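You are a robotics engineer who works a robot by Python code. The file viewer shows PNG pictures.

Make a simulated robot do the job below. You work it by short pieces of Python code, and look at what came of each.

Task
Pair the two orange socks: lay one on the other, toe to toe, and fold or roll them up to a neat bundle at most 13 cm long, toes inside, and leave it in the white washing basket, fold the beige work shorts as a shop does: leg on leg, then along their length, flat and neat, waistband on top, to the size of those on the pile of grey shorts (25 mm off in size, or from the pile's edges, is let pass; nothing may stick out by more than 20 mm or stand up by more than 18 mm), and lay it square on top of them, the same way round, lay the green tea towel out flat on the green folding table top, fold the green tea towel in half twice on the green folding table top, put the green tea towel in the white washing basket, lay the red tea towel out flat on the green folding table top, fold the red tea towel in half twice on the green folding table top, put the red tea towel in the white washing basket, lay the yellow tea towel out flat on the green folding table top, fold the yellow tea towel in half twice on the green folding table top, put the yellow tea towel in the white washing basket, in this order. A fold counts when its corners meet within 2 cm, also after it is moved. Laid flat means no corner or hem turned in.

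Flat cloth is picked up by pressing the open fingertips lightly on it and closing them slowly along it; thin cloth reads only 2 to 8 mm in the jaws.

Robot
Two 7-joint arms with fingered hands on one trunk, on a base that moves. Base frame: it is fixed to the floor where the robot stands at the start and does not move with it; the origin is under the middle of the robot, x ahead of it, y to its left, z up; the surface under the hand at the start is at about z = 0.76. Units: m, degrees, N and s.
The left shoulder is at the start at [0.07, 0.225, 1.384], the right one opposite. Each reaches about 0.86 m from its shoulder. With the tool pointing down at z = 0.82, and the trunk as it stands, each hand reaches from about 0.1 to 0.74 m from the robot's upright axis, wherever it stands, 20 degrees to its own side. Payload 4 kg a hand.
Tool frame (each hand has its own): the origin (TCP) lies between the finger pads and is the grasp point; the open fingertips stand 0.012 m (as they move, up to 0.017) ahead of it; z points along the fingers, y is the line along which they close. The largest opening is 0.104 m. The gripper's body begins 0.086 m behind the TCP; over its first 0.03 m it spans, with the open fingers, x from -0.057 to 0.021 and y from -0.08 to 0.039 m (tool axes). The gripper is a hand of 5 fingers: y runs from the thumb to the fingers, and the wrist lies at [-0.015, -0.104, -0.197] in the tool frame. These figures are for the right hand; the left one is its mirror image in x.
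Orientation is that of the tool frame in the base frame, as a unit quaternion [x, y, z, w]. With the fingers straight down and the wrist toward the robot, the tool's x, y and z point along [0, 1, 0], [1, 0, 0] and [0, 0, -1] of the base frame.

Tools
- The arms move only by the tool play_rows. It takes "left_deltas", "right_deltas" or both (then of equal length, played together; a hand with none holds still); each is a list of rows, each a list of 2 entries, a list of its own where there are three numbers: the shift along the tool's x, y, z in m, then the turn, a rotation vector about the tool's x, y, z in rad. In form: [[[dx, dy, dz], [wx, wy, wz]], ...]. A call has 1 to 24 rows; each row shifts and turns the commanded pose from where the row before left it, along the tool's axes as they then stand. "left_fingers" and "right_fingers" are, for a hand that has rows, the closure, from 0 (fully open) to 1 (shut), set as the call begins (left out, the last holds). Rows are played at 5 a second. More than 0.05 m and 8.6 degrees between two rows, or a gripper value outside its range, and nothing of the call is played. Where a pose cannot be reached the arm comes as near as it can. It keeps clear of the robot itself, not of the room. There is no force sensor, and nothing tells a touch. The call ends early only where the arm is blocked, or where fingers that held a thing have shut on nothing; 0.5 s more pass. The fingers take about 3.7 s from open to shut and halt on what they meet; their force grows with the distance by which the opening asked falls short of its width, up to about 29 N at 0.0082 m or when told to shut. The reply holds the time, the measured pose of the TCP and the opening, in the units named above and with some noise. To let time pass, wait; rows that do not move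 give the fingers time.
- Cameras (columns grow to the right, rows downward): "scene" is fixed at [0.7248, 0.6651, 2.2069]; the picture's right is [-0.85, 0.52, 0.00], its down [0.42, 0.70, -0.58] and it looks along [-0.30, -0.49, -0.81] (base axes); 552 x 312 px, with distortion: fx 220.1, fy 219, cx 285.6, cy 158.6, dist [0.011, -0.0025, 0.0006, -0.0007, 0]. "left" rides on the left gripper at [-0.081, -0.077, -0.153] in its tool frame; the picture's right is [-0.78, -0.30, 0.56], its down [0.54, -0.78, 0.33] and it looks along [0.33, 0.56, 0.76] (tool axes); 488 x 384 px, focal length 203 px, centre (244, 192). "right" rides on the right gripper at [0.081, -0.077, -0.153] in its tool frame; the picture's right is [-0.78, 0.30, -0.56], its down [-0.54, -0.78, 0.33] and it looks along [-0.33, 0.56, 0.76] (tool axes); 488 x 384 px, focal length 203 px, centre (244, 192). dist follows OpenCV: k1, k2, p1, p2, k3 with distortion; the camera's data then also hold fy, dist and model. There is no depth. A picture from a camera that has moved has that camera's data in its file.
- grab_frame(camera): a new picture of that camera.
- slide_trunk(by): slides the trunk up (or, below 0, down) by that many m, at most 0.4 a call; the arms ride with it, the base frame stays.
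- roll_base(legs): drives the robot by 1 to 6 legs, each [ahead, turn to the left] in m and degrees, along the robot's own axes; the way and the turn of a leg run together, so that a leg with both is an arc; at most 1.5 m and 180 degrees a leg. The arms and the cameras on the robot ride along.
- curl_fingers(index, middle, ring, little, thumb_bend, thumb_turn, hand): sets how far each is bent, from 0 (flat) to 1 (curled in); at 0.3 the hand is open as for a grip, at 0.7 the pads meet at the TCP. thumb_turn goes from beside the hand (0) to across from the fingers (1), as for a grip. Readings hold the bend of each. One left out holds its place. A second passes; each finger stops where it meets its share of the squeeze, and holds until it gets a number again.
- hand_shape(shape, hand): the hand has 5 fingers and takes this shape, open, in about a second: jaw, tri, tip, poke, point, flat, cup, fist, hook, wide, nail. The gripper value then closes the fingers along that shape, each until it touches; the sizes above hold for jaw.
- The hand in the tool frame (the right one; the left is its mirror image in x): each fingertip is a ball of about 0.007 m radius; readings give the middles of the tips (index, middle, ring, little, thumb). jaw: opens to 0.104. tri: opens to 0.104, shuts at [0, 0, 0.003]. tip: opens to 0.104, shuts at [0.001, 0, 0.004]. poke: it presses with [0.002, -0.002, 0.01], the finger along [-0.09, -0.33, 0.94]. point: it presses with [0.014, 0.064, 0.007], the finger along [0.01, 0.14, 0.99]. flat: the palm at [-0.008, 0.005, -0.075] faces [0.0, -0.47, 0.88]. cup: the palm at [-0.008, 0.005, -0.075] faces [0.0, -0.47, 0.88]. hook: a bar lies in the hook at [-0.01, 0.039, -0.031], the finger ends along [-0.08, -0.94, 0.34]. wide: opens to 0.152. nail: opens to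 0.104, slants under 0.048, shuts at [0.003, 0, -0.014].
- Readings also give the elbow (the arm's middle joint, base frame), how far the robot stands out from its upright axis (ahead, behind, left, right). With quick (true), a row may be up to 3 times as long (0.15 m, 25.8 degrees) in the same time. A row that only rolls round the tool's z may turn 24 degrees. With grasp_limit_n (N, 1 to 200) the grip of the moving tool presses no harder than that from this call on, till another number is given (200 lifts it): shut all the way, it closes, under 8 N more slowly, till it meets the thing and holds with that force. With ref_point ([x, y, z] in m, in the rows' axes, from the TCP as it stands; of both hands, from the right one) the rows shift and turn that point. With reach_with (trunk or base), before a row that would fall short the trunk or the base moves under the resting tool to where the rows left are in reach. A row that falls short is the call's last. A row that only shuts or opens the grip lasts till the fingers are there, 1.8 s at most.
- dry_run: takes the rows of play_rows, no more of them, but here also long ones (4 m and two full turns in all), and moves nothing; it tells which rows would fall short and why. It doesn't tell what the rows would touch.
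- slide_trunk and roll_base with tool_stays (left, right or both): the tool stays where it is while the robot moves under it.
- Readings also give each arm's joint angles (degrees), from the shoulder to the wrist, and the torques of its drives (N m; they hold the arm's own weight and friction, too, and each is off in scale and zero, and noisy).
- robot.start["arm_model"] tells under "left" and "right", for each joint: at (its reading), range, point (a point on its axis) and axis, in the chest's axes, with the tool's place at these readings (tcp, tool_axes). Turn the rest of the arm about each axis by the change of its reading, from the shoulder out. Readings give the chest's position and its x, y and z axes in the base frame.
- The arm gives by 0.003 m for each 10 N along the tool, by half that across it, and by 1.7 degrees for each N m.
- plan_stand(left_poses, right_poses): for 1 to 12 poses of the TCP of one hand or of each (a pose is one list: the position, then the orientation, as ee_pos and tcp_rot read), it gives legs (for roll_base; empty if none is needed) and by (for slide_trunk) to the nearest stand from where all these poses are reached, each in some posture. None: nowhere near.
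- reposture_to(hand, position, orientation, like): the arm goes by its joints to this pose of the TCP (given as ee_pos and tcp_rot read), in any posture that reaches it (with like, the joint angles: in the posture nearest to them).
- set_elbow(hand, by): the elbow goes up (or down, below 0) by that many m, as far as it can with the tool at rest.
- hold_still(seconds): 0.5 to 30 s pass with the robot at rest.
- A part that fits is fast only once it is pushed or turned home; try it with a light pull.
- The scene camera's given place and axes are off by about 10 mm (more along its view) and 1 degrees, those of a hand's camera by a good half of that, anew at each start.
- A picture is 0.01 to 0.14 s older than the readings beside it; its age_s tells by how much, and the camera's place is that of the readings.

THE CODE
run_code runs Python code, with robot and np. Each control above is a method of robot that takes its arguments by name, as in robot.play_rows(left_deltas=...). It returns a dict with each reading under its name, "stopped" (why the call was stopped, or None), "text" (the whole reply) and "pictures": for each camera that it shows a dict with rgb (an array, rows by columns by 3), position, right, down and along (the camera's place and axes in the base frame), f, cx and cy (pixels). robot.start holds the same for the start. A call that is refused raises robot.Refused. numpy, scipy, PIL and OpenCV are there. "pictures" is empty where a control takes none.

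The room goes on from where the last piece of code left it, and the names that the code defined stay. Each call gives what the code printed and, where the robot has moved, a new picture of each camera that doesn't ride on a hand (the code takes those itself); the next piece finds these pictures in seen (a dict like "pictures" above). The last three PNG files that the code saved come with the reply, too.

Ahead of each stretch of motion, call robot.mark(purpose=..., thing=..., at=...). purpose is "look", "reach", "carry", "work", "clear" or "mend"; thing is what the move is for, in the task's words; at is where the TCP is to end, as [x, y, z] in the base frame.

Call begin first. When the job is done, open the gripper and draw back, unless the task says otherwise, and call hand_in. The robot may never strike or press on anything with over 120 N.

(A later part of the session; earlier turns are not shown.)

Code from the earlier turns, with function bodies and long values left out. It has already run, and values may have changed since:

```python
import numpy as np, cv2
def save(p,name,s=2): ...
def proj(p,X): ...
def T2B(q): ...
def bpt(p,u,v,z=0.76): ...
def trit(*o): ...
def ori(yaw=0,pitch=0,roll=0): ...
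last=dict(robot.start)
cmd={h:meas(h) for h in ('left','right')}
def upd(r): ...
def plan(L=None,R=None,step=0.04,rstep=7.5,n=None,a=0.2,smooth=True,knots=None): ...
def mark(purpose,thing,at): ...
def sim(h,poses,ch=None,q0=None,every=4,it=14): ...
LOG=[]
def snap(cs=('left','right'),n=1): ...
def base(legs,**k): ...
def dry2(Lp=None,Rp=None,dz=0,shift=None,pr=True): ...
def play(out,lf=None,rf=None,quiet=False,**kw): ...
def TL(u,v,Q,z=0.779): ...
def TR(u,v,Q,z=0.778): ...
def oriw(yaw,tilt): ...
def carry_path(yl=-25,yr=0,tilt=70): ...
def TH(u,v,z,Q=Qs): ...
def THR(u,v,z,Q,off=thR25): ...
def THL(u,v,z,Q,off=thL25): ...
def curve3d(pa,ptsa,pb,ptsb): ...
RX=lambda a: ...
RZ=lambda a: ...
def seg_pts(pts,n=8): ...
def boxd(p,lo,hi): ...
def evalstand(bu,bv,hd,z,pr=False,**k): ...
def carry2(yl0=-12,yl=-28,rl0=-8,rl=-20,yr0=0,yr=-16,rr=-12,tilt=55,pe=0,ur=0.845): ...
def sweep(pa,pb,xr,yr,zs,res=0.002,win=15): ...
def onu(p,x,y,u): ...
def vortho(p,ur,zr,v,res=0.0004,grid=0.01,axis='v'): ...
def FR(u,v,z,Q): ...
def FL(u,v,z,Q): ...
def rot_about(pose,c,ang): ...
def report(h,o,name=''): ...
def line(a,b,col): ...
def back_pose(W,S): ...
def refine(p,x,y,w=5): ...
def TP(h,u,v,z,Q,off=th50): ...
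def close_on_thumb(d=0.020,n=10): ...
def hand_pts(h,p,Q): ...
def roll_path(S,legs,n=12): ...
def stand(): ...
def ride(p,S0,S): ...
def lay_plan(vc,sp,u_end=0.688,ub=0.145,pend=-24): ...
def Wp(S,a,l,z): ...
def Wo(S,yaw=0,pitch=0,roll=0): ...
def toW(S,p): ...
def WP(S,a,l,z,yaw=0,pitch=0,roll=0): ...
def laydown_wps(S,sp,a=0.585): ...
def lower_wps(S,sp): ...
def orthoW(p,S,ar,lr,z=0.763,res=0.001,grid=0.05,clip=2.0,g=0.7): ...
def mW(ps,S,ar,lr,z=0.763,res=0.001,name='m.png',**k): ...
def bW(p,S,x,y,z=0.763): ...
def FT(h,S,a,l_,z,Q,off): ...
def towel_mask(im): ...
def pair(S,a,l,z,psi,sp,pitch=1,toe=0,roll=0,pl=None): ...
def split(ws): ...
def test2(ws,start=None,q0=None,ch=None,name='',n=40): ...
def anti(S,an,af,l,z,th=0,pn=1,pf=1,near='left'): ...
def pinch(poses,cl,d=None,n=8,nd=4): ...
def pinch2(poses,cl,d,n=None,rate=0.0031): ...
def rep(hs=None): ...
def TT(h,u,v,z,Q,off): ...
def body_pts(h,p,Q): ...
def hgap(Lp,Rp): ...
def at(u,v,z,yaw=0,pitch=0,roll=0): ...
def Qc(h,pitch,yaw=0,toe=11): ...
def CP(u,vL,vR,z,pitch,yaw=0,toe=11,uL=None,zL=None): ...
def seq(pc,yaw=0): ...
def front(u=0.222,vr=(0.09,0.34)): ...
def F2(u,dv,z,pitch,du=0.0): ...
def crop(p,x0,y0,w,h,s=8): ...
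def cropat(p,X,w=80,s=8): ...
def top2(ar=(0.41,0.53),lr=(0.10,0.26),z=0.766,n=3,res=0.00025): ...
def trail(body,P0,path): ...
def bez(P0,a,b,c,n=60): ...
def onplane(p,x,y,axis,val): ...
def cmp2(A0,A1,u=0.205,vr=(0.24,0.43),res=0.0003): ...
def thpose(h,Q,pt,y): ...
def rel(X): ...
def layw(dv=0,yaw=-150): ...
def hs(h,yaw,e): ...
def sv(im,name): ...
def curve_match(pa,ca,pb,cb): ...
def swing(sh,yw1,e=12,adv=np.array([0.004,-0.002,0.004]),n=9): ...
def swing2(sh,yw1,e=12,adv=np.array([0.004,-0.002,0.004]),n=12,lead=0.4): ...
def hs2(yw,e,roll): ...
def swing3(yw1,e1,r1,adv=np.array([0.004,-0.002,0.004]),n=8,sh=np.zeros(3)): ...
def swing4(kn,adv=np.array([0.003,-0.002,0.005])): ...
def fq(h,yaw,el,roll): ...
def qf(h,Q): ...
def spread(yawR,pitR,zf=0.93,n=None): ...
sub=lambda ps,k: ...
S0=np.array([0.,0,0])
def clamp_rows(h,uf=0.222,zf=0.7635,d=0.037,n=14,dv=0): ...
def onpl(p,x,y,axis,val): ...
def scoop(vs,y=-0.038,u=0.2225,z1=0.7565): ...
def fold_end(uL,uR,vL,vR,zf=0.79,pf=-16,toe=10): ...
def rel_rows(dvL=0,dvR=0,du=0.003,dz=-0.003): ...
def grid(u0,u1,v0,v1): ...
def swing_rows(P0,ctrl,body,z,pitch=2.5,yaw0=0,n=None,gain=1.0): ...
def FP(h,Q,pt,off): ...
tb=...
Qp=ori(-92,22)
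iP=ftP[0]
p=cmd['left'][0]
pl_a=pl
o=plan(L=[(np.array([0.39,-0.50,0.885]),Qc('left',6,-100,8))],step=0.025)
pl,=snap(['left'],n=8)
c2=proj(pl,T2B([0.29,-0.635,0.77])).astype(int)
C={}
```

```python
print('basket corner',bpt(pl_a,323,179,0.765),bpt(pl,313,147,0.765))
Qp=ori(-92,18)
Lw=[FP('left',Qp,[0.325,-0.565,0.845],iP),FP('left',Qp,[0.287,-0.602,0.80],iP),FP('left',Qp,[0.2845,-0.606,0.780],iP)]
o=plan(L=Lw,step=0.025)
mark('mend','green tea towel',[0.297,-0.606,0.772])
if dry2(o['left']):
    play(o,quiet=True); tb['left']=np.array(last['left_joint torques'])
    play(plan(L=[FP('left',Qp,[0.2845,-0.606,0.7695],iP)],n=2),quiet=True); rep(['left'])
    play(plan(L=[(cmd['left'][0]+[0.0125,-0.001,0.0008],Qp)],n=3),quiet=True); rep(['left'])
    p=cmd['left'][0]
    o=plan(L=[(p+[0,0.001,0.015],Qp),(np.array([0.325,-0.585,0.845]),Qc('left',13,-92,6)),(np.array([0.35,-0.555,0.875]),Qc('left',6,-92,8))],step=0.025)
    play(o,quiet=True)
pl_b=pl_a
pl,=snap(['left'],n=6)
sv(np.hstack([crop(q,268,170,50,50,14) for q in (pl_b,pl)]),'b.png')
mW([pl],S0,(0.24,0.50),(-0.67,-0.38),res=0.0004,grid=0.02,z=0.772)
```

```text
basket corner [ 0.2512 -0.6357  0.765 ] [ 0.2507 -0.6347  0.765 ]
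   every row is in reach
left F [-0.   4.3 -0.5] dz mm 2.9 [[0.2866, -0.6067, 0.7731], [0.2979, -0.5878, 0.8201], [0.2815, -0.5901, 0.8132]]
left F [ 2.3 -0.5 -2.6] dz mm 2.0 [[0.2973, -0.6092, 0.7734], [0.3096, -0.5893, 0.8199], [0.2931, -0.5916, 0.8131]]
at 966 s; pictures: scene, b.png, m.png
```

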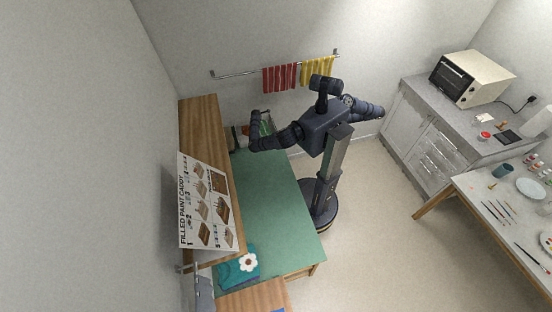

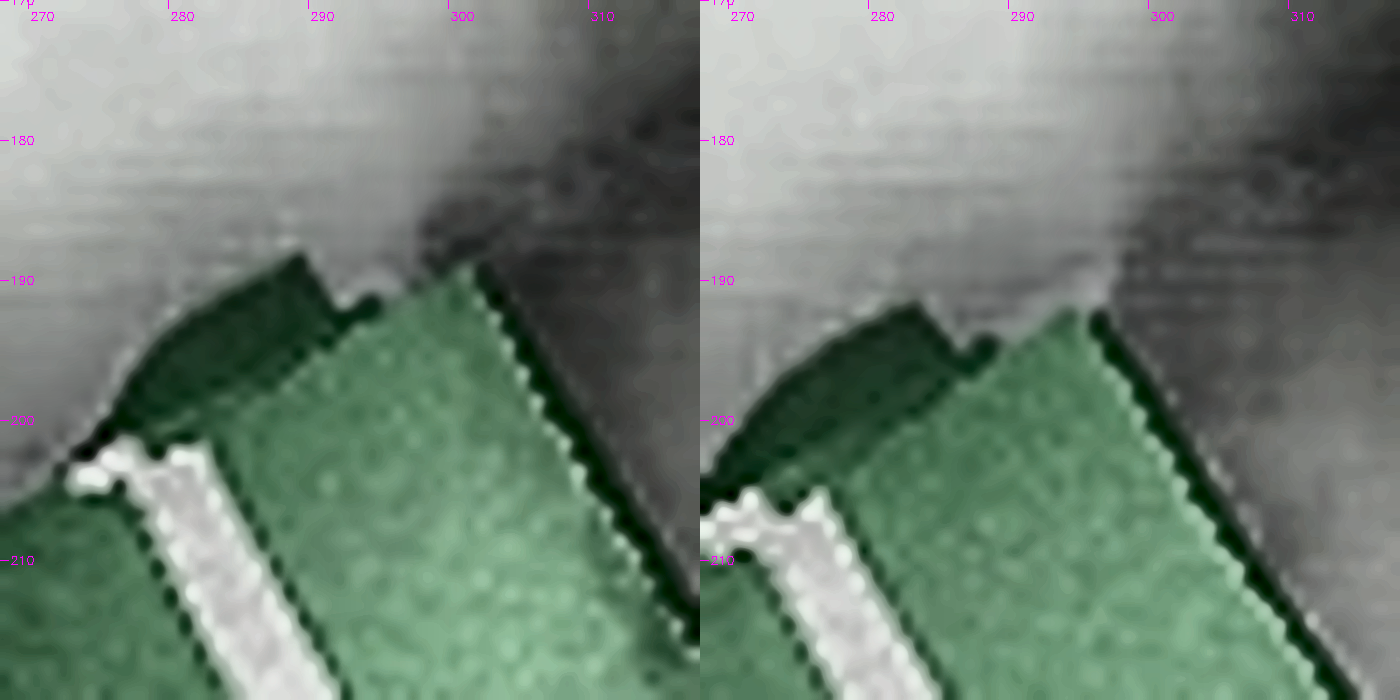

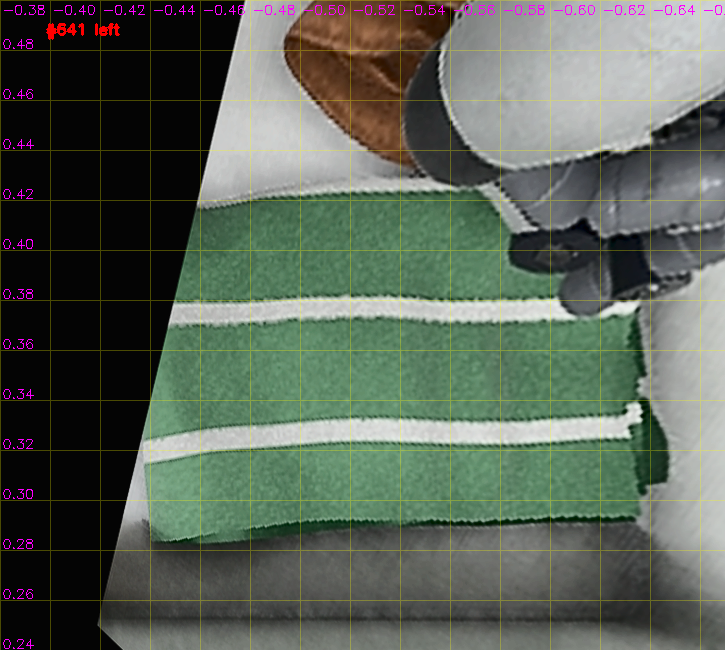

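```python
ids=[i for i in range(615,len(LOG)) if LOG[i]['cam']=='left']
for i in ids: print(i,LOG[i]['tool'][0].round(3))
```

```text
616 [0.239 0.268 0.788]
618 [0.239 0.268 0.788]
620 [0.24  0.258 0.791]
622 [0.226 0.258 0.77 ]
624 [0.305 0.28  1.005]
626 [ 0.318 -0.343  1.005]
629 [ 0.359 -0.515  0.907]
632 [ 0.388 -0.412  0.992]
633 [ 0.374 -0.465  0.916]
634 [ 0.329 -0.577  0.805]
636 [ 0.327 -0.59   0.856]
637 [ 0.376 -0.519  0.91 ]
638 [ 0.291 -0.587  0.784]
639 [ 0.35  -0.555  0.875]
640 [ 0.391 -0.5    0.886]
641 [ 0.35  -0.555  0.875]
at 966 s; pictures: none, as the robot has not moved
```

```python
A,Bp=LOG[626],LOG[632]
print(trit((A,205.5,51),(Bp,204,29)))
for a in ((205.5,51),(364,35),(389,25),(260,44)): print(onpl(A,*a,1,-0.588).round(4))
S=stand(); print(S)
def rail_pose(h,u,v,z,yaw,pitch=119): return TP(h,u,v,z,ori(yaw,pitch))
def test_rail(uL,uR,yL,yR,dz,shift=None):
    Lp=[(np.array([0.33,-0.50,0.95]),ori(-88,40)),(np.array([0.30,-0.49,1.03]),ori(-85,85)),rail_pose('left',uL,-0.56,1.07,yL),rail_pose('left',uL,-0.602,1.08,yL),rail_pose('left',uL,-0.602,1.115,yL),(np.array([uL,-0.47,1.28]),ori(yL,90))]
    Rp=[(np.array([-0.02,-0.44,0.99]),ori(-72,70)),(np.array([0.0,-0.48,1.03]),ori(-78,95)),rail_pose('right',uR,-0.56,1.07,yR),rail_pose('right',uR,-0.602,1.08,yR),rail_pose('right',uR,-0.602,1.115,yR),(np.array([uR,-0.47,1.28]),ori(yR,90))]
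    print(hgap(Lp,Rp)); return dry2(Lp,Rp,dz=dz,shift=shift)
for dz in (-0.1,-0.14): test_rail(0.27,0.025,-84,-80,dz)
```

```text
(array([ 0.2927, -0.5889,  1.1031]), [0.0001, 0.0001])
[ 0.2928 -0.588   1.1032]
[ 0.0341 -0.588   1.0905]
[-0.0095 -0.588   1.0984]
[ 0.2119 -0.588   1.1011]
[  0.0702   0.0362 -69.4478]
0.05626702767924979
   right hand would fall short: row 6 (row 6: joint 4 at its end (1 is at the shoulder); short by 0.041 m and 7.0 degrees; the last pose is in reach with the trunk moved by -0.15 m; with reach_with the robot looks for a place from which the rows are in reach)
0.05626702767924979
   right hand would fall short: row 1, 6 (row 1: joint 4 at its end (1 is at the shoulder); short by 0.051 m and 7.0 degrees; the last pose is in reach with the trunk moved by -0.15 m; with reach_with the robot looks for a place from which the rows are in reach)
at 966 s; pictures: scene
```

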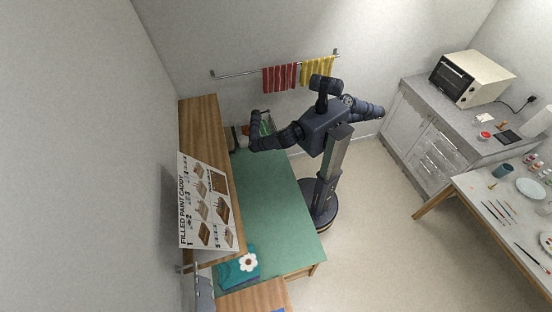

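```python
def test_rail(uL,uR,yL,yR,dz,shift=None):
    Lp=[(np.array([0.34,-0.52,0.93]),ori(-90,30)),(np.array([0.32,-0.50,0.99]),ori(-88,60)),(np.array([0.30,-0.51,1.04]),ori(-85,90)),rail_pose('left',uL,-0.56,1.07,yL),rail_pose('left',uL,-0.602,1.08,yL),rail_pose('left',uL,-0.602,1.115,yL),(np.array([uL,-0.56,1.19]),ori(yL,105)),(np.array([uL,-0.52,1.26]),ori(yL,92))]
    Rp=[(np.array([-0.03,-0.42,0.97]),ori(-70,60)),(np.array([-0.01,-0.46,1.0]),ori(-72,78)),(np.array([0.02,-0.50,1.04]),ori(-78,98)),rail_pose('right',uR,-0.56,1.07,yR),rail_pose('right',uR,-0.602,1.07,yR),rail_pose('right',uR,-0.602,1.105,yR),(np.array([uR,-0.56,1.19]),ori(yR,105)),(np.array([uR,-0.52,1.26]),ori(yR,92))]
    print(hgap(Lp,Rp)); ok=dry2(Lp,Rp,dz=dz,shift=shift); return Lp,Rp
for dz in (0,-0.05,-0.1): Lp,Rp=test_rail(0.272,0.05,-88,-78,dz)
sim('left',Lp,every=1); sim('right',Rp,every=1)
```

```text
0.04435781421135794
   every row is in reach
0.04435781421135794
   every row is in reach
0.04435781421135794
   right hand would fall short: row 1 (row 1: joint 4 at its end (1 is at the shoulder); short by 0.016 m and 2.0 degrees; another posture of the arm reaches the last pose; with reach_with the robot looks for a place from which the rows are in reach)
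0 [ 0.34 -0.52  0.93] [-90.  30.  -0.] err 0.000 [ 26.  24. -45.  98.  -0. -41.  38.] elb [ 0.47 -0.05  1.01] wr [ 0.35 -0.33  1.05]
1 [ 0.32 -0.5   0.99] [-88.  60.   0.] err 0.000 [  3.   7. -23. 102. -44.  -8.  51.] elb [0.35 0.03 0.95] wr [ 0.33 -0.28  1.  ]
code412:6: UserWarning: Gimbal lock detected. Setting third angle to zero since it is not possible to uniquely determine all angles.
  sim('left',Lp,every=1); sim('right',Rp,every=1)
2 [ 0.3  -0.51  1.04] [-85.  90.   0.] err 0.002 [  2. -21.   0.  85. -38.  43.  21.] elb [ 0.21 -0.02  0.97] wr [ 0.3  -0.31  0.94]
3 [ 0.27 -0.54  1.1 ] [ 92.  61. 180.] err 0.000 [ 24. -19.  -2.  49. -19.  80.   4.] elb [ 0.25 -0.12  1.01] wr [ 0.28 -0.42  0.91]
4 [ 0.27 -0.58  1.11] [ 92.  61. 180.] err 0.000 [ 36. -18.  -5.  32. -12.  85.  -1.] elb [ 0.28 -0.17  1.04] wr [ 0.28 -0.46  0.92]
5 [ 0.27 -0.58  1.14] [ 92.  61. 180.] err 0.000 [ 33. -16. -12.  45.  -6.  76.  -1.] elb [ 0.28 -0.16  1.03] wr [ 0.28 -0.46  0.96]
6 [ 0.27 -0.56  1.19] [ 92.  75. 180.] err 0.000 [ 19. -12. -18.  82.  -4.  38.  -2.] elb [ 0.28 -0.09  0.98] wr [ 0.28 -0.4   1.04]
7 [ 0.27 -0.52  1.26] [ 92.  88. 180.] err 0.000 [ 15. -11. -20. 110.  -4.   1.  -2.] elb [ 0.27 -0.07  0.97] wr [ 0.28 -0.33  1.15]
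0 [-0.03 -0.42  0.97] [-70.  60.   0.] err 0.000 [-36.  47. -23. 127. -96. -49. 119.] elb [-0.38 -0.08  1.08] wr [-0.12 -0.22  0.98]
1 [-0.01 -0.46  1.  ] [-72.  78.   0.] err 0.000 [ -21.   43.  -31.  116. -111.  -59.  129.] elb [-0.34 -0.12  1.04] wr [-0.09 -0.26  0.94]
2 [ 0.02 -0.5   1.04] [ 102.   82. -180.] err 0.000 [  -4.   35.  -38.  101. -122.  -73.  132.] elb [-0.28 -0.17  1.  ] wr [-0.03 -0.33  0.91]
3 [ 0.05 -0.54  1.1 ] [102.  61. 180.] err 0.000 [  16.   31.  -45.   84. -130.  -87.  138.] elb [-0.23 -0.25  1.  ] wr [ 0.01 -0.43  0.91]
4 [ 0.05 -0.58  1.1 ] [102.  61. 180.] err 0.000 [  23.   31.  -50.   75. -125.  -89.  142.] elb [-0.22 -0.28  1.02] wr [ 0.01 -0.47  0.91]
5 [ 0.05 -0.58  1.13] [102.  61. 180.] err 0.000 [  25.   35.  -52.   83. -121.  -86.  137.] elb [-0.23 -0.29  1.03] wr [ 0.01 -0.47  0.94]
6 [ 0.05 -0.56  1.19] [102.  75. 180.] err 0.000 [  20.   43.  -47.  110. -104.  -69.  117.] elb [-0.28 -0.28  1.05] wr [ 0.   -0.4   1.04]
7 [ 0.05 -0.52  1.26] [102.  88. 180.] err 0.000 [ 18.  45. -39. 135. -75. -61.  87.] elb [-0.29 -0.27  1.05] wr [-0.   -0.33  1.15]
at 966 s; pictures: scene
```

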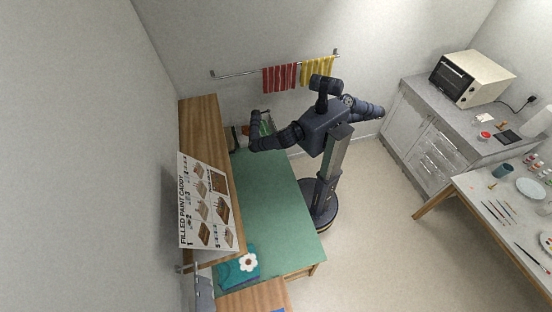

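```python
mark('reach','red tea towel',[0.05,-0.58,1.13])
upd(robot.hand_shape(shape='jaw',hand='left'))
Lw=[(np.array([0.34,-0.52,0.93]),ori(-90,30)),(np.array([0.32,-0.50,0.99]),ori(-88,60)),(np.array([0.295,-0.51,1.045]),ori(-87,90)),rail_pose('left',0.272,-0.563,1.072,-88)]
Rw=[(np.array([-0.03,-0.42,0.97]),ori(-70,60)),(np.array([-0.01,-0.46,1.0]),ori(-72,78)),(np.array([0.02,-0.50,1.04]),ori(-77,98)),rail_pose('right',0.048,-0.56,1.065,-80)]
o=plan(L=Lw,R=Rw,rstep=8.2,knots=[0,0.22,0.48,0.74,1])
print(len(o['left']),hgap(o['left'],o['right']))
if dry2(o['left'],o['right']): play(o,lf=0.5,rf=0.5)
pl,pr=snap(n=4); save(pl,'a.png',2); save(pr,'b.png',2)
```

```text
18 0.04282477206537502
   every row is in reach
left T [ 0.2722 -0.5441  1.0987] ypr [ 91.8  60.7 180. ] err mm [ 0.9  0.5 -0.3] gap 0.0516 elbow [ 0.391 -0.162  1.041] q [42.7, 4.2, -73.1, 48.4, -123.5, -90.9, 155.0]
right T [ 0.0448 -0.5418  1.0919] ypr [ 100.    61.1 -179.7] err mm [ 0.   0.1 -0.1] gap 0.0526 elbow [-0.21  -0.217  0.983] q [9.9, 24.5, -33.9, 83.0, -139.2, -82.0, 142.5]
 t 972.1 base [0.0769, 0.0169, -83.6] chest [0.0704 0.0364 1.2804] stopped None
at 972 s; pictures: scene, a.png, b.png
```

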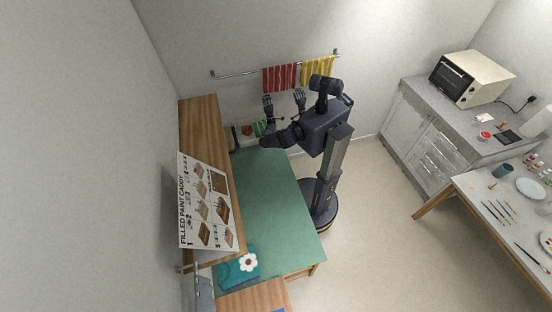

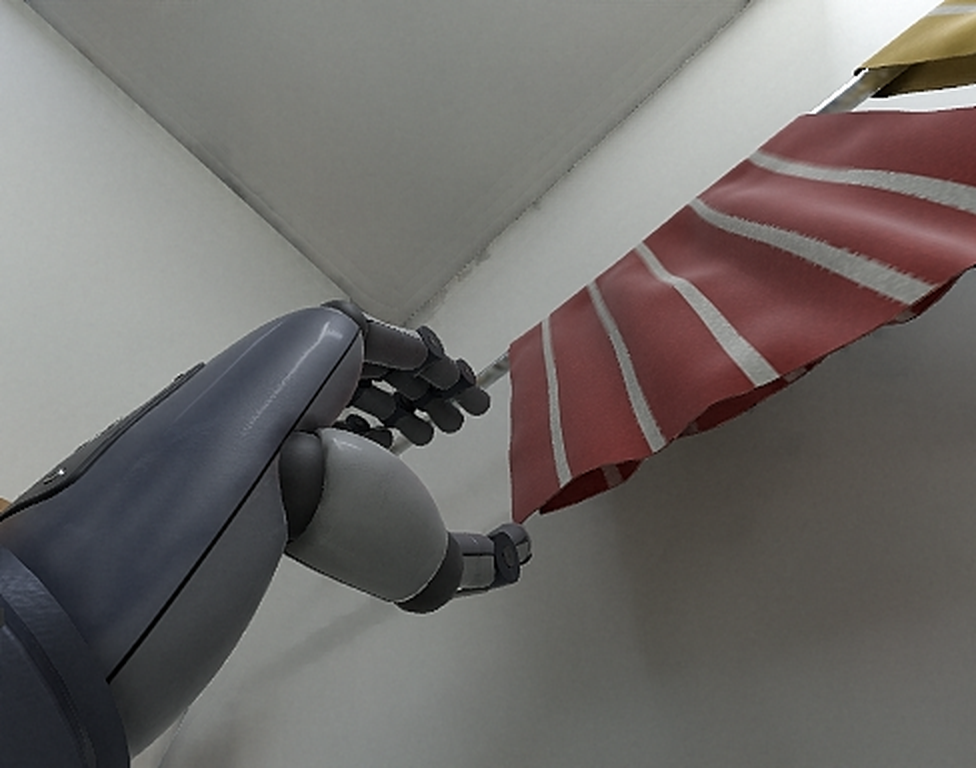

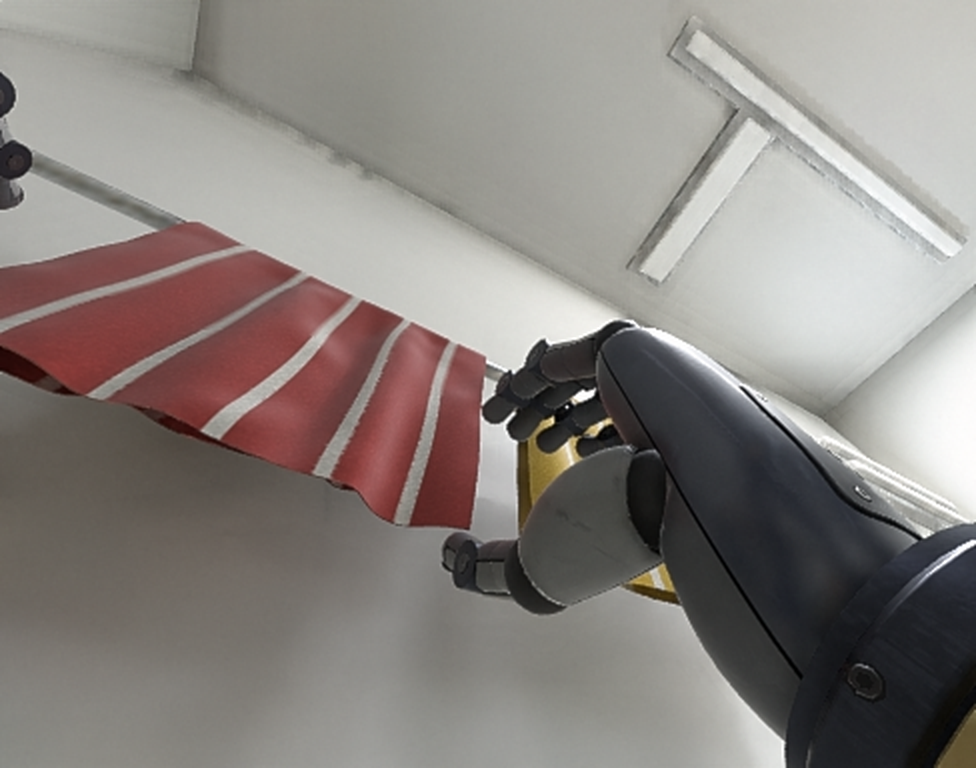

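```python
print('Lc',*trit((A,205.5,51),(pl,257.5,261)))
print('s1',*trit((A,232,48.5),(pl,283,241.5)))
print('s2',*trit((pl,329,223.5),(pr,48,198)),*trit((A,260,44),(pl,329,223.5)))
print('s3',*trit((pl,383,191),(pr,105,218)))
print('s4',*trit((pl,460,149.5),(pr,161,237)),*trit((A,321,40),(pr,161,237)))
print('s5',*trit((A,341,36),(pr,201,262)))
print('Rc',*trit((A,364,35),(pr,235,264)))
sv(np.hstack([crop(pl,240,215,100,70,7),crop(pr,150,215,100,70,7)]),'a.png')
```

```text
Lc [ 0.2908 -0.5863  1.105 ] [0.0026, 0.0026]
s1 [ 0.2546 -0.5791  1.1033] [0.002, 0.002]
s2 [ 0.2112 -0.5933  1.1076] [0.0024, 0.0024] [ 0.2116 -0.5853  1.1019] [0.0012, 0.0012]
s3 [ 0.1628 -0.5894  1.1052] [0.0027, 0.0027]
s4 [ 0.1105 -0.5893  1.1052] [0.0016, 0.0016] [ 0.1121 -0.5831  1.0953] [0.0025, 0.0025]
s5 [ 0.067  -0.5962  1.094 ] [0.0033, 0.0033]
Rc [ 0.0364 -0.5805  1.0923] [0.0033, 0.0033]
at 972 s; pictures: a.png
```

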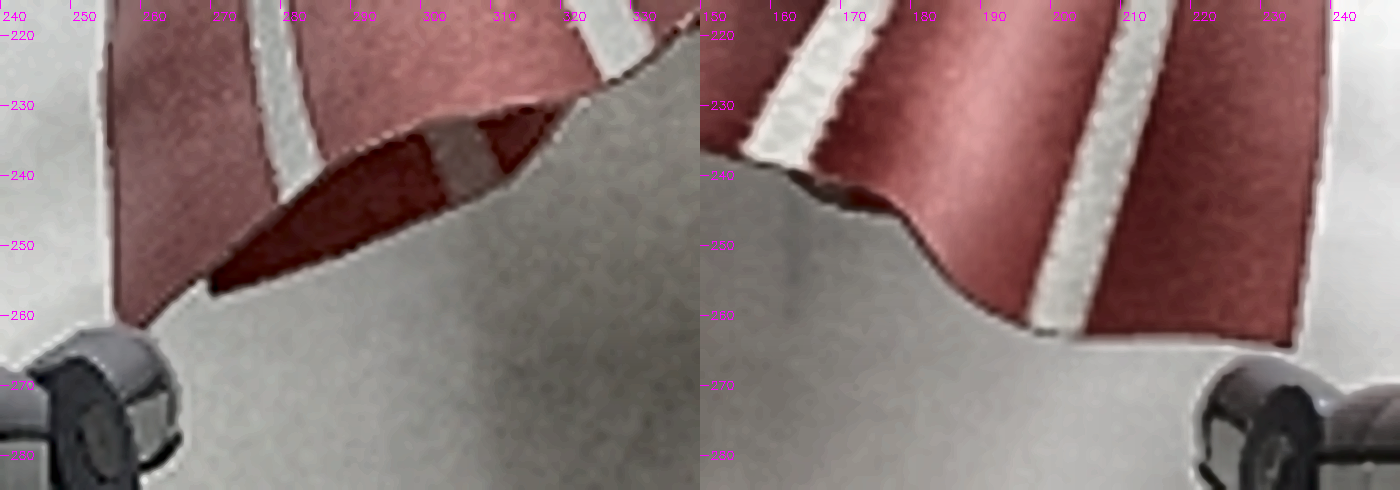

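```python
Lw=[rail_pose('left',0.272,-0.585,1.078,-88),rail_pose('left',0.272,-0.598,1.088,-88),rail_pose('left',0.272,-0.596,1.115,-88)]
Rw=[rail_pose('right',0.052,-0.590,1.070,-80),rail_pose('right',0.054,-0.605,1.080,-80),rail_pose('right',0.054,-0.603,1.108,-80)]
o=plan(L=Lw,R=Rw,n=8,knots=[0,0.3,0.55,1])
print(hgap(o['left'],o['right']))
if dry2(o['left'],o['right']): play(o,quiet=True)
pl,pr=snap(n=4); sv(np.hstack([crop(pl,210,190,110,110,6),crop(pr,170,190,110,110,6)]),'a.png')
```

```text
0.03297079565973336
   every row is in reach
at 975 s; pictures: scene, a.png
```

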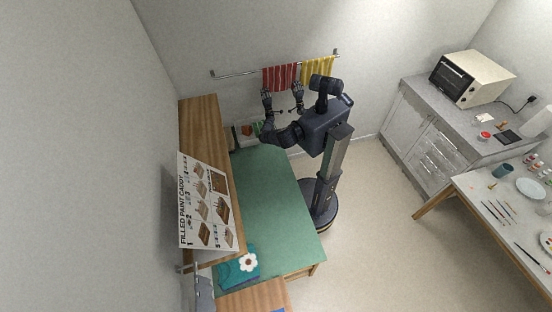

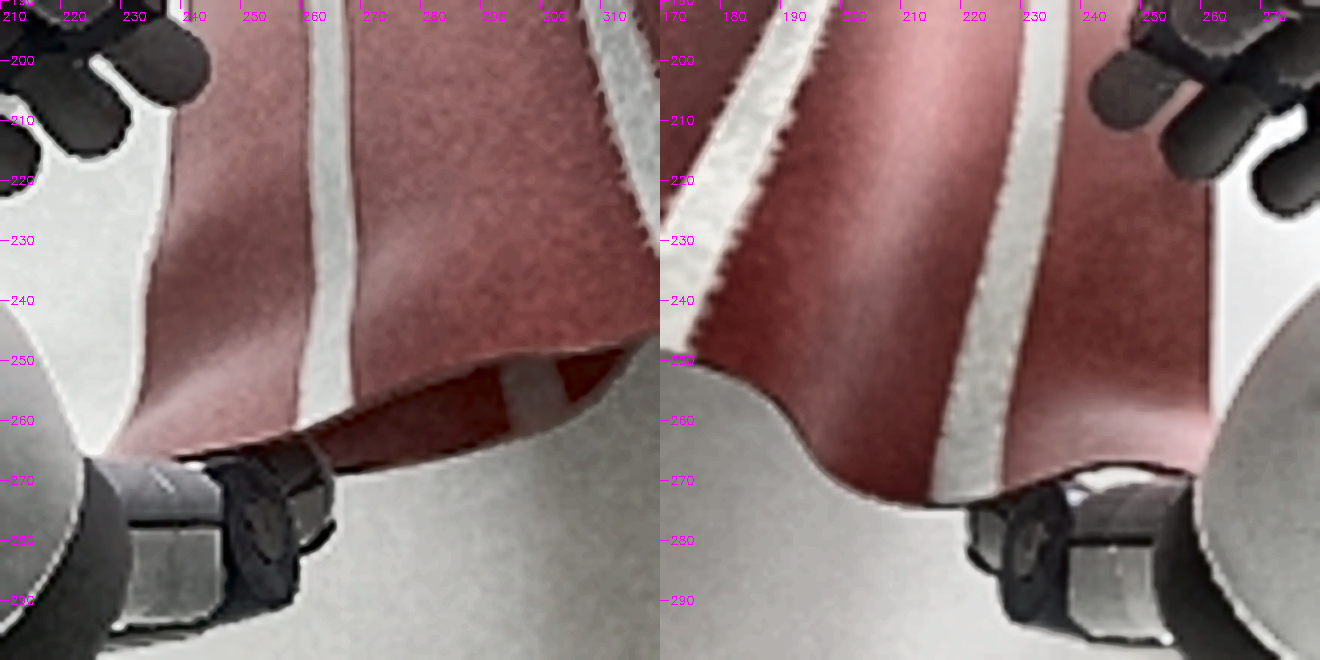

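```python
close_on_thumb(d=0.022,n=10)
for h in cmd: print(np.array(last[h+'_fingertips']))
pl,pr=snap(n=4); sv(np.hstack([crop(pl,200,180,110,110,6),crop(pr,180,180,110,110,6)]),'a.png')
```

```text
left T [ 0.2729 -0.5879  1.1238] ypr [  91.7   60.7 -179.8] err mm [1.1 0.4 1.1] gap 0.0 elbow [ 0.363 -0.196  1.068] q [48.5, -2.4, -72.3, 35.9, -121.7, -90.5, 160.4]
right T [ 0.0534 -0.5955  1.1162] ypr [ 100.1   61.1 -179.9] err mm [ 0.8 -0.   0.5] gap 0.0 elbow [-0.188 -0.253  0.993] q [17.8, 23.0, -33.0, 76.7, -137.6, -78.5, 145.6]
 t 977.2 base [0.0769, 0.0169, -83.6] chest [0.0705 0.0361 1.2812] stopped None
[[-0.0071  0.0026  0.004 ]
 [ 0.0106 -0.0008  0.0051]
 [ 0.0266  0.0003  0.001 ]
 [ 0.0419  0.0018 -0.0122]
 [-0.0002 -0.0109  0.0036]]
[[ 0.0059  0.0041  0.0057]
 [-0.0112  0.0015  0.0048]
 [-0.0275  0.0003 -0.0003]
 [-0.0418  0.0014 -0.0122]
 [-0.0018 -0.0083  0.005 ]]
at 978 s; pictures: scene, a.png
```

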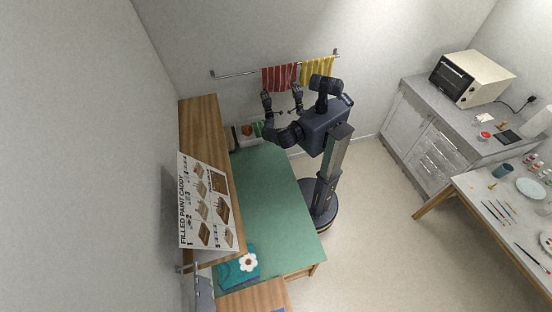

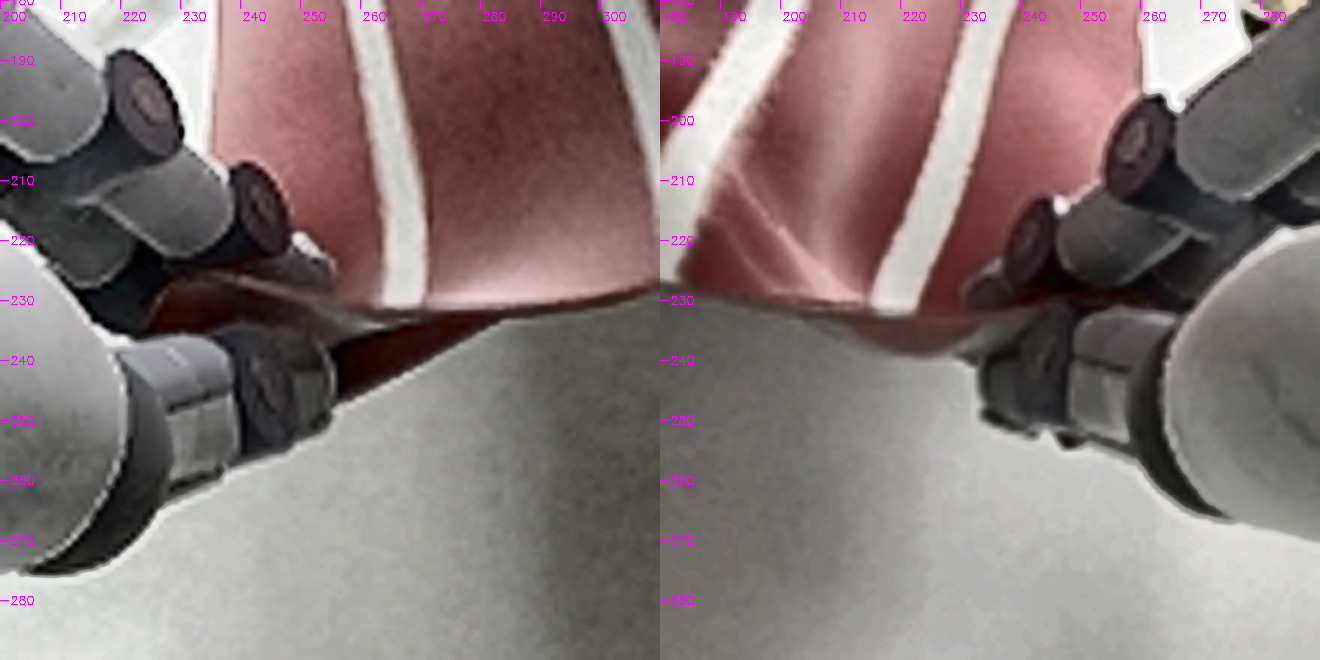

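```python
Lw=[(np.array([0.275,-0.56,1.175]),ori(-88,107)),(np.array([0.280,-0.515,1.26]),ori(-87,90))]
Rw=[(np.array([0.052,-0.565,1.17]),ori(-80,107)),(np.array([0.049,-0.52,1.26]),ori(-80,90))]
o=plan(L=Lw,R=Rw,step=0.03)
mark('carry','red tea towel',[0.625,0.05,0.78])
print(hgap(o['left'],o['right']))
if dry2(o['left'],o['right']): play(o)
pl,pr=snap(n=2); save(pl,'a.png',2); save(pr,'b.png',2)
legs=[[-0.16,7],[-0.14,62.4],[-0.17,0]]; print(roll_path(stand(),legs)[[12,24,36]])
```

```text
0.03259962457647235
   every row is in reach
left T [ 0.2809 -0.5144  1.2607] ypr [  65.    89.7 -151.9] err mm [0.9 0.6 0.7] gap 0.0 elbow [ 0.488 -0.106  1.053] q [40.7, 23.5, -56.4, 112.8, -71.7, -45.8, 95.4]
right T [ 0.05   -0.5197  1.2609] ypr [102.3  89.8 178. ] err mm [1.  0.3 0.9] gap 0.0 elbow [-0.169 -0.159  0.958] q [1.6, 12.6, -13.6, 135.8, -72.8, -27.9, 66.6]
 t 979.9 base [0.0769, 0.0169, -83.6] chest [0.0708 0.0363 1.2803] stopped None
[[  0.0057   0.1823 -62.4484]
 [ -0.1082   0.2514  -0.0484]
 [ -0.2782   0.2516  -0.0484]]
at 980 s; pictures: scene, a.png, b.png
```

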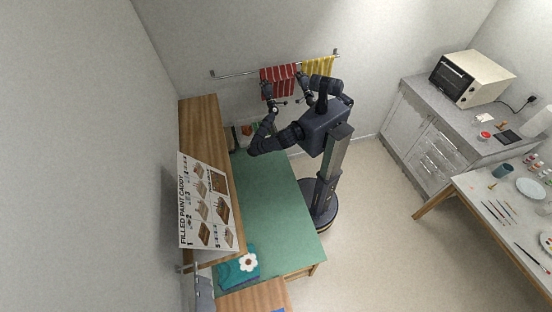

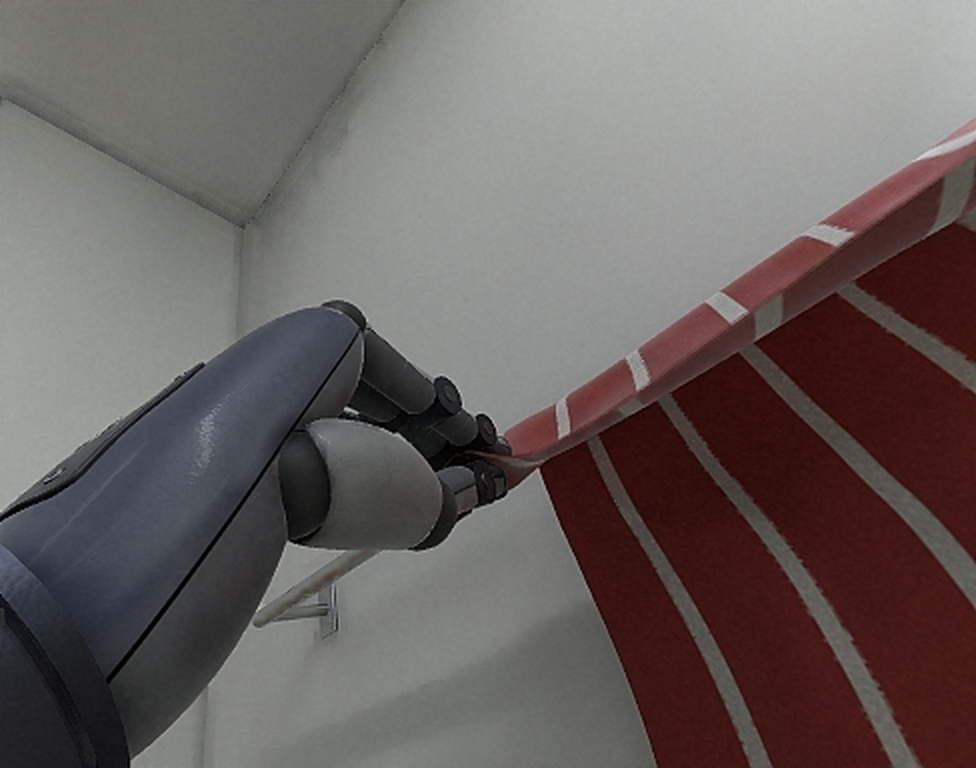

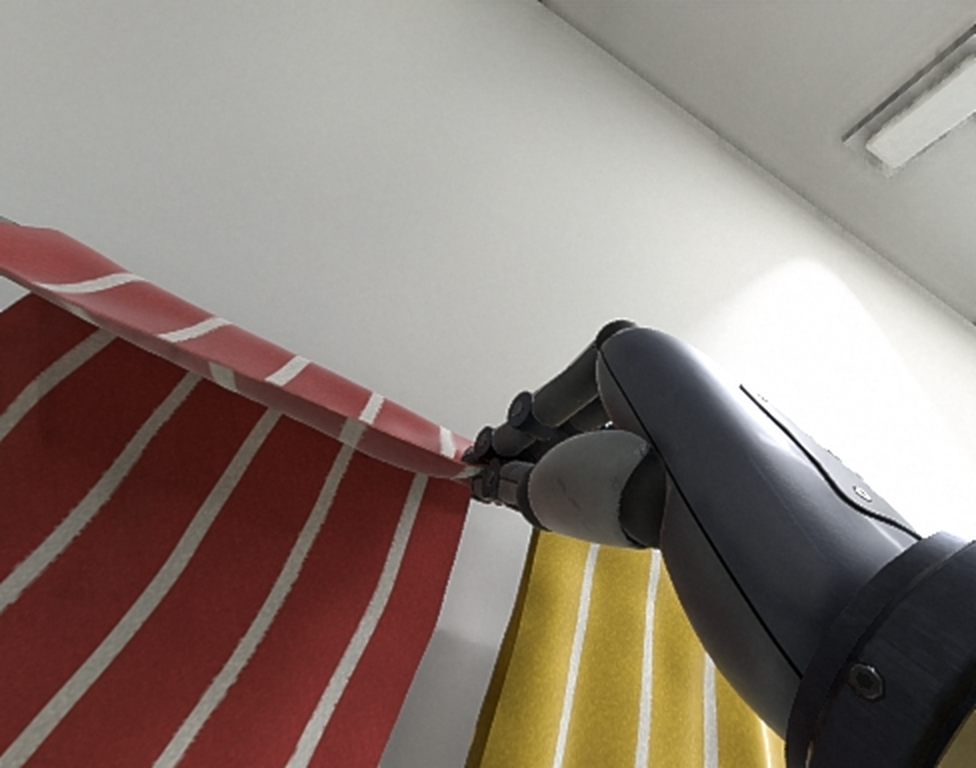

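```python
base(legs)
pl,pr=snap(n=2); save(pl,'a.png',2); save(pr,'b.png',2)
```

```text
left T [0.3081 0.2524 1.2619] ypr [-136.6   89.9  119.1] err mm [0. 0. 0.] gap 0.0 elbow [0.001 0.592 1.053] q [40.7, 23.6, -56.3, 113.0, -70.9, -45.6, 94.7]
right T [0.232  0.0343 1.2606] ypr [ 163.4   89.8 -174. ] err mm [0. 0. 0.] gap 0.0 elbow [-0.182 -0.041  0.958] q [1.5, 12.5, -13.6, 135.7, -72.9, -28.0, 66.4]
 t 986.4 base [-0.2105, 0.3095, -14.3] chest [-0.2811  0.2503  1.2804] stopped None
base T [-0.2804  0.2479] 0.0
at 987 s; pictures: scene, a.png, b.png
```

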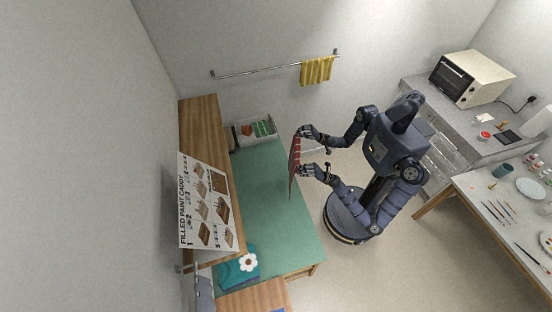

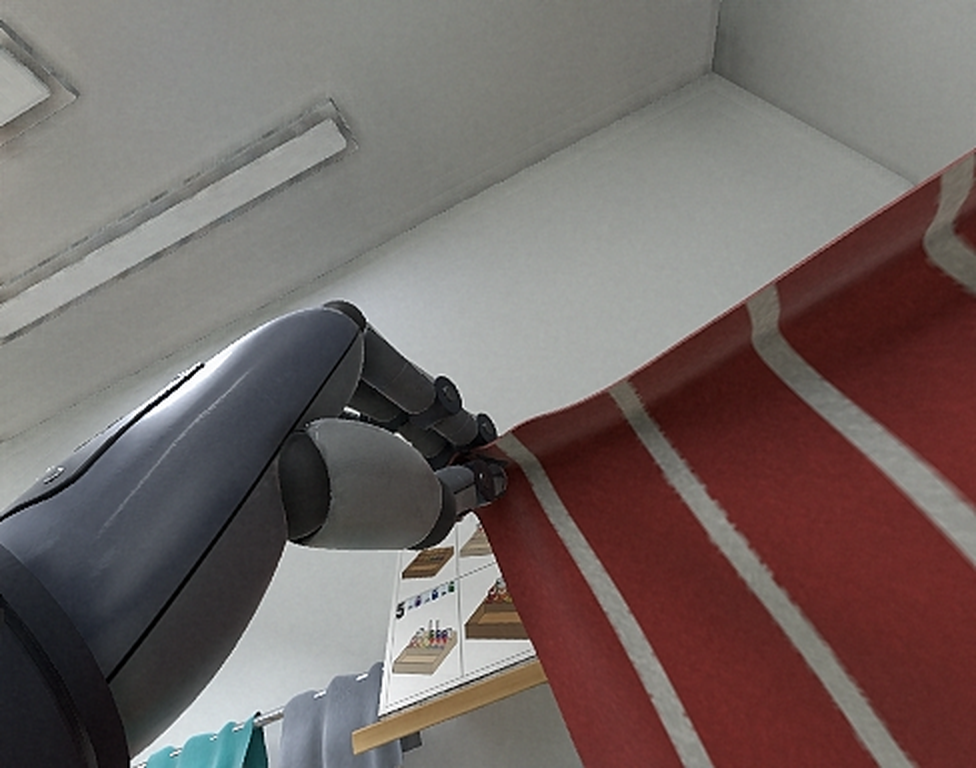

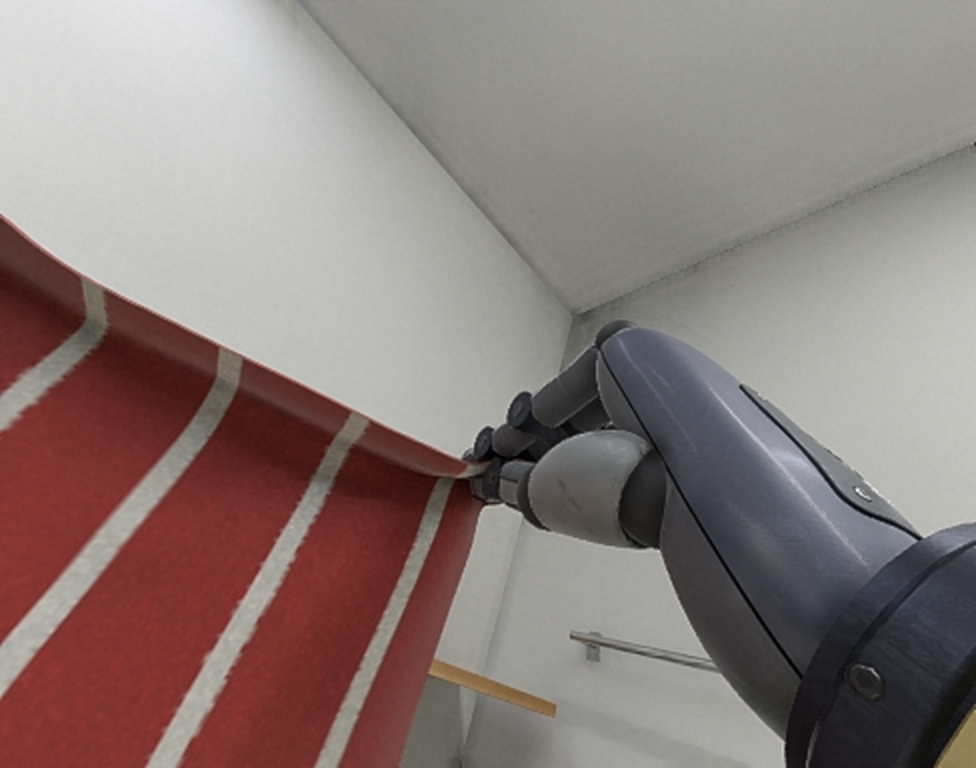

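```python
vL,vR=0.281,0.048
Lw=[(np.array([0.235,0.268,1.225]),Qc('left',68,-8,3)),(np.array([0.175,vL,1.11]),Qc('left',42,-2,6)),(np.array([0.148,vL,0.915]),Qc('left',15,0,6))]
Rw=[(np.array([0.215,0.038,1.225]),Qc('right',68,-4,3)),(np.array([0.175,vR,1.11]),Qc('right',42,0,6)),(np.array([0.148,vR,0.915]),Qc('right',15,0,6))]
o=plan(L=Lw,R=Rw,step=0.035,knots=[0,0.24,0.55,1]); d=[np.linalg.norm(a[0]-b[0]) for a,b in zip(o['left'],o['right'])]
print(len(d),min(d),max(d),hgap(o['left'],o['right']))
if dry2(o['left'],o['right']): play(o)
pl,pr=snap(n=2); save(pl,'a.png',2); save(pr,'b.png',2)
```

```text
17 0.22924313225105036 0.23300614034008407 0.04621650137590969
   right hand would fall short: row 4, 5, 6, 7 (row 4: joint 4 at its end (1 is at the shoulder); short by 0.003 m and 2.0 degrees; another posture of the arm reaches the last pose; with reach_with the robot looks for a place from which the rows are in reach)
at 990 s; pictures: scene, a.png, b.png
```

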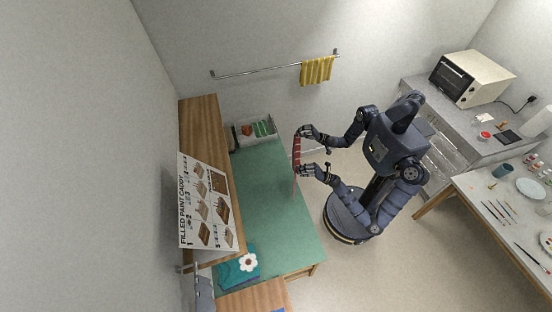

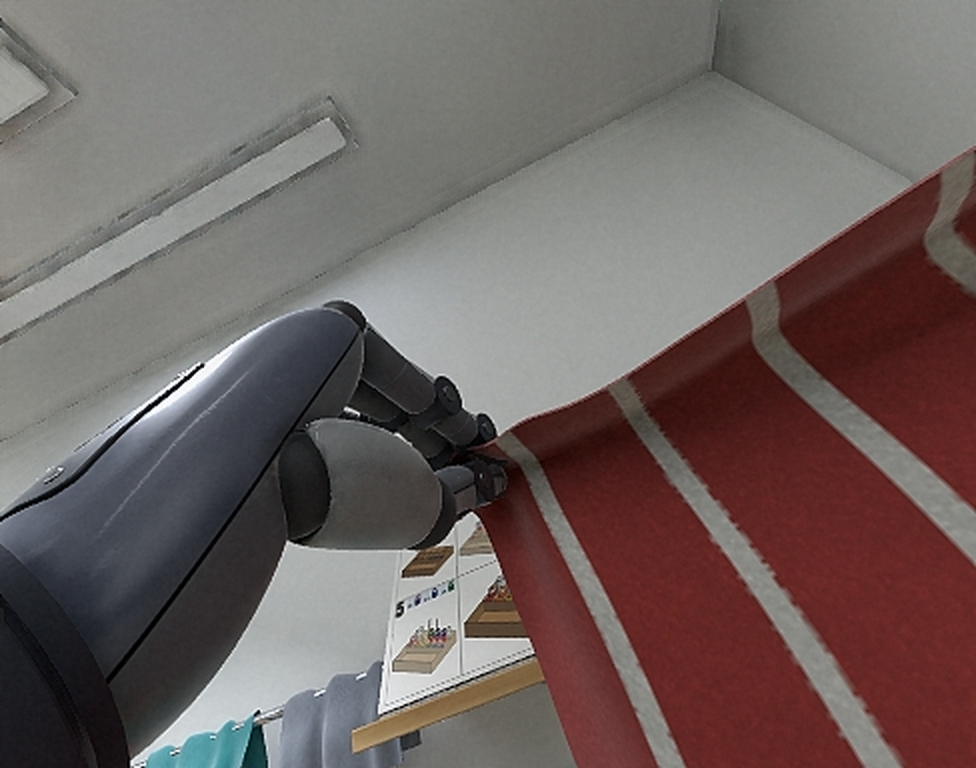

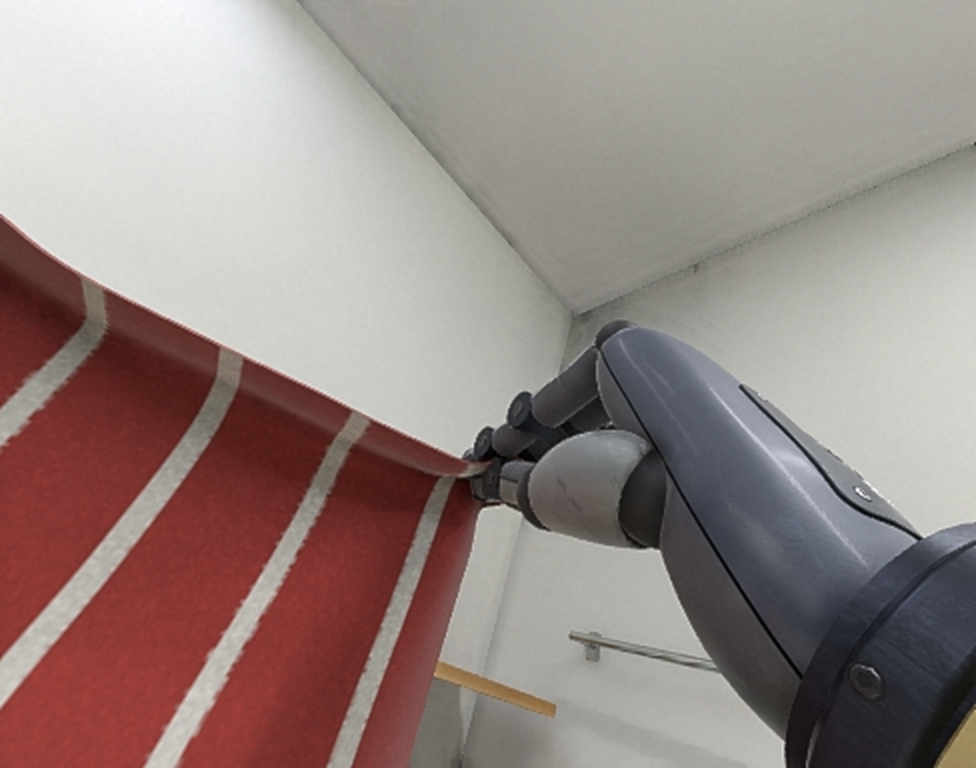

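```python
done=False
for (u1,p1,u2,p2) in ((0.215,82,0.185,64),(0.222,84,0.195,68)):
    Lw=[(np.array([u1+0.012,0.268,1.205]),Qc('left',p1,-8,3)),(np.array([u2,vL,1.11]),Qc('left',p2,-2,6)),(np.array([0.165,vL,1.0]),Qc('left',36,0,6)),(np.array([0.155,vL,0.915]),Qc('left',15,0,6))]
    Rw=[(np.array([u1,0.038,1.205]),Qc('right',p1,-4,3)),(np.array([u2,vR,1.11]),Qc('right',p2,0,6)),(np.array([0.165,vR,1.0]),Qc('right',36,0,6)),(np.array([0.155,vR,0.915]),Qc('right',15,0,6))]
    o=plan(L=Lw,R=Rw,step=0.035,knots=[0,0.24,0.48,0.76,1]); d=[np.linalg.norm(a[0]-b[0]) for a,b in zip(o['left'],o['right'])]
    print(len(d),min(d),max(d),hgap(o['left'],o['right']),[p.round(3).tolist() for p,_ in o['left'] if 1.12<p[2]<1.19])
    if dry2(o['left'],o['right']): play(o); done=True; break
pl,pr=snap(n=2); save(pl,'a.png',2); save(pr,'b.png',2)
```

```text
17 0.22805840950646278 0.23300036056251278 0.044770173594139095 [[0.211, 0.273, 1.178], [0.197, 0.278, 1.148]]
   every row is in reach
left T [0.1559 0.281  0.9141] ypr [-0.  14.9 -5.8] err mm [ 0.9  0.  -0.9] gap 0.0 elbow [-0.123  0.582  0.979] q [13.7, 21.7, -56.4, 124.0, -18.5, -81.6, 61.5]
right T [0.1562 0.0482 0.9142] ypr [-0.1 14.7  6.1] err mm [ 1.2  0.2 -0.8] gap 0.0 elbow [-0.217 -0.201  1.039] q [-5.8, 44.8, -27.0, 132.0, 0.4, -60.5, 54.1]
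 t 994.6 base [-0.2105, 0.3096, -14.3] chest [-0.2794  0.2501  1.2804] stopped None
at 995 s; pictures: scene, a.png, b.png
```

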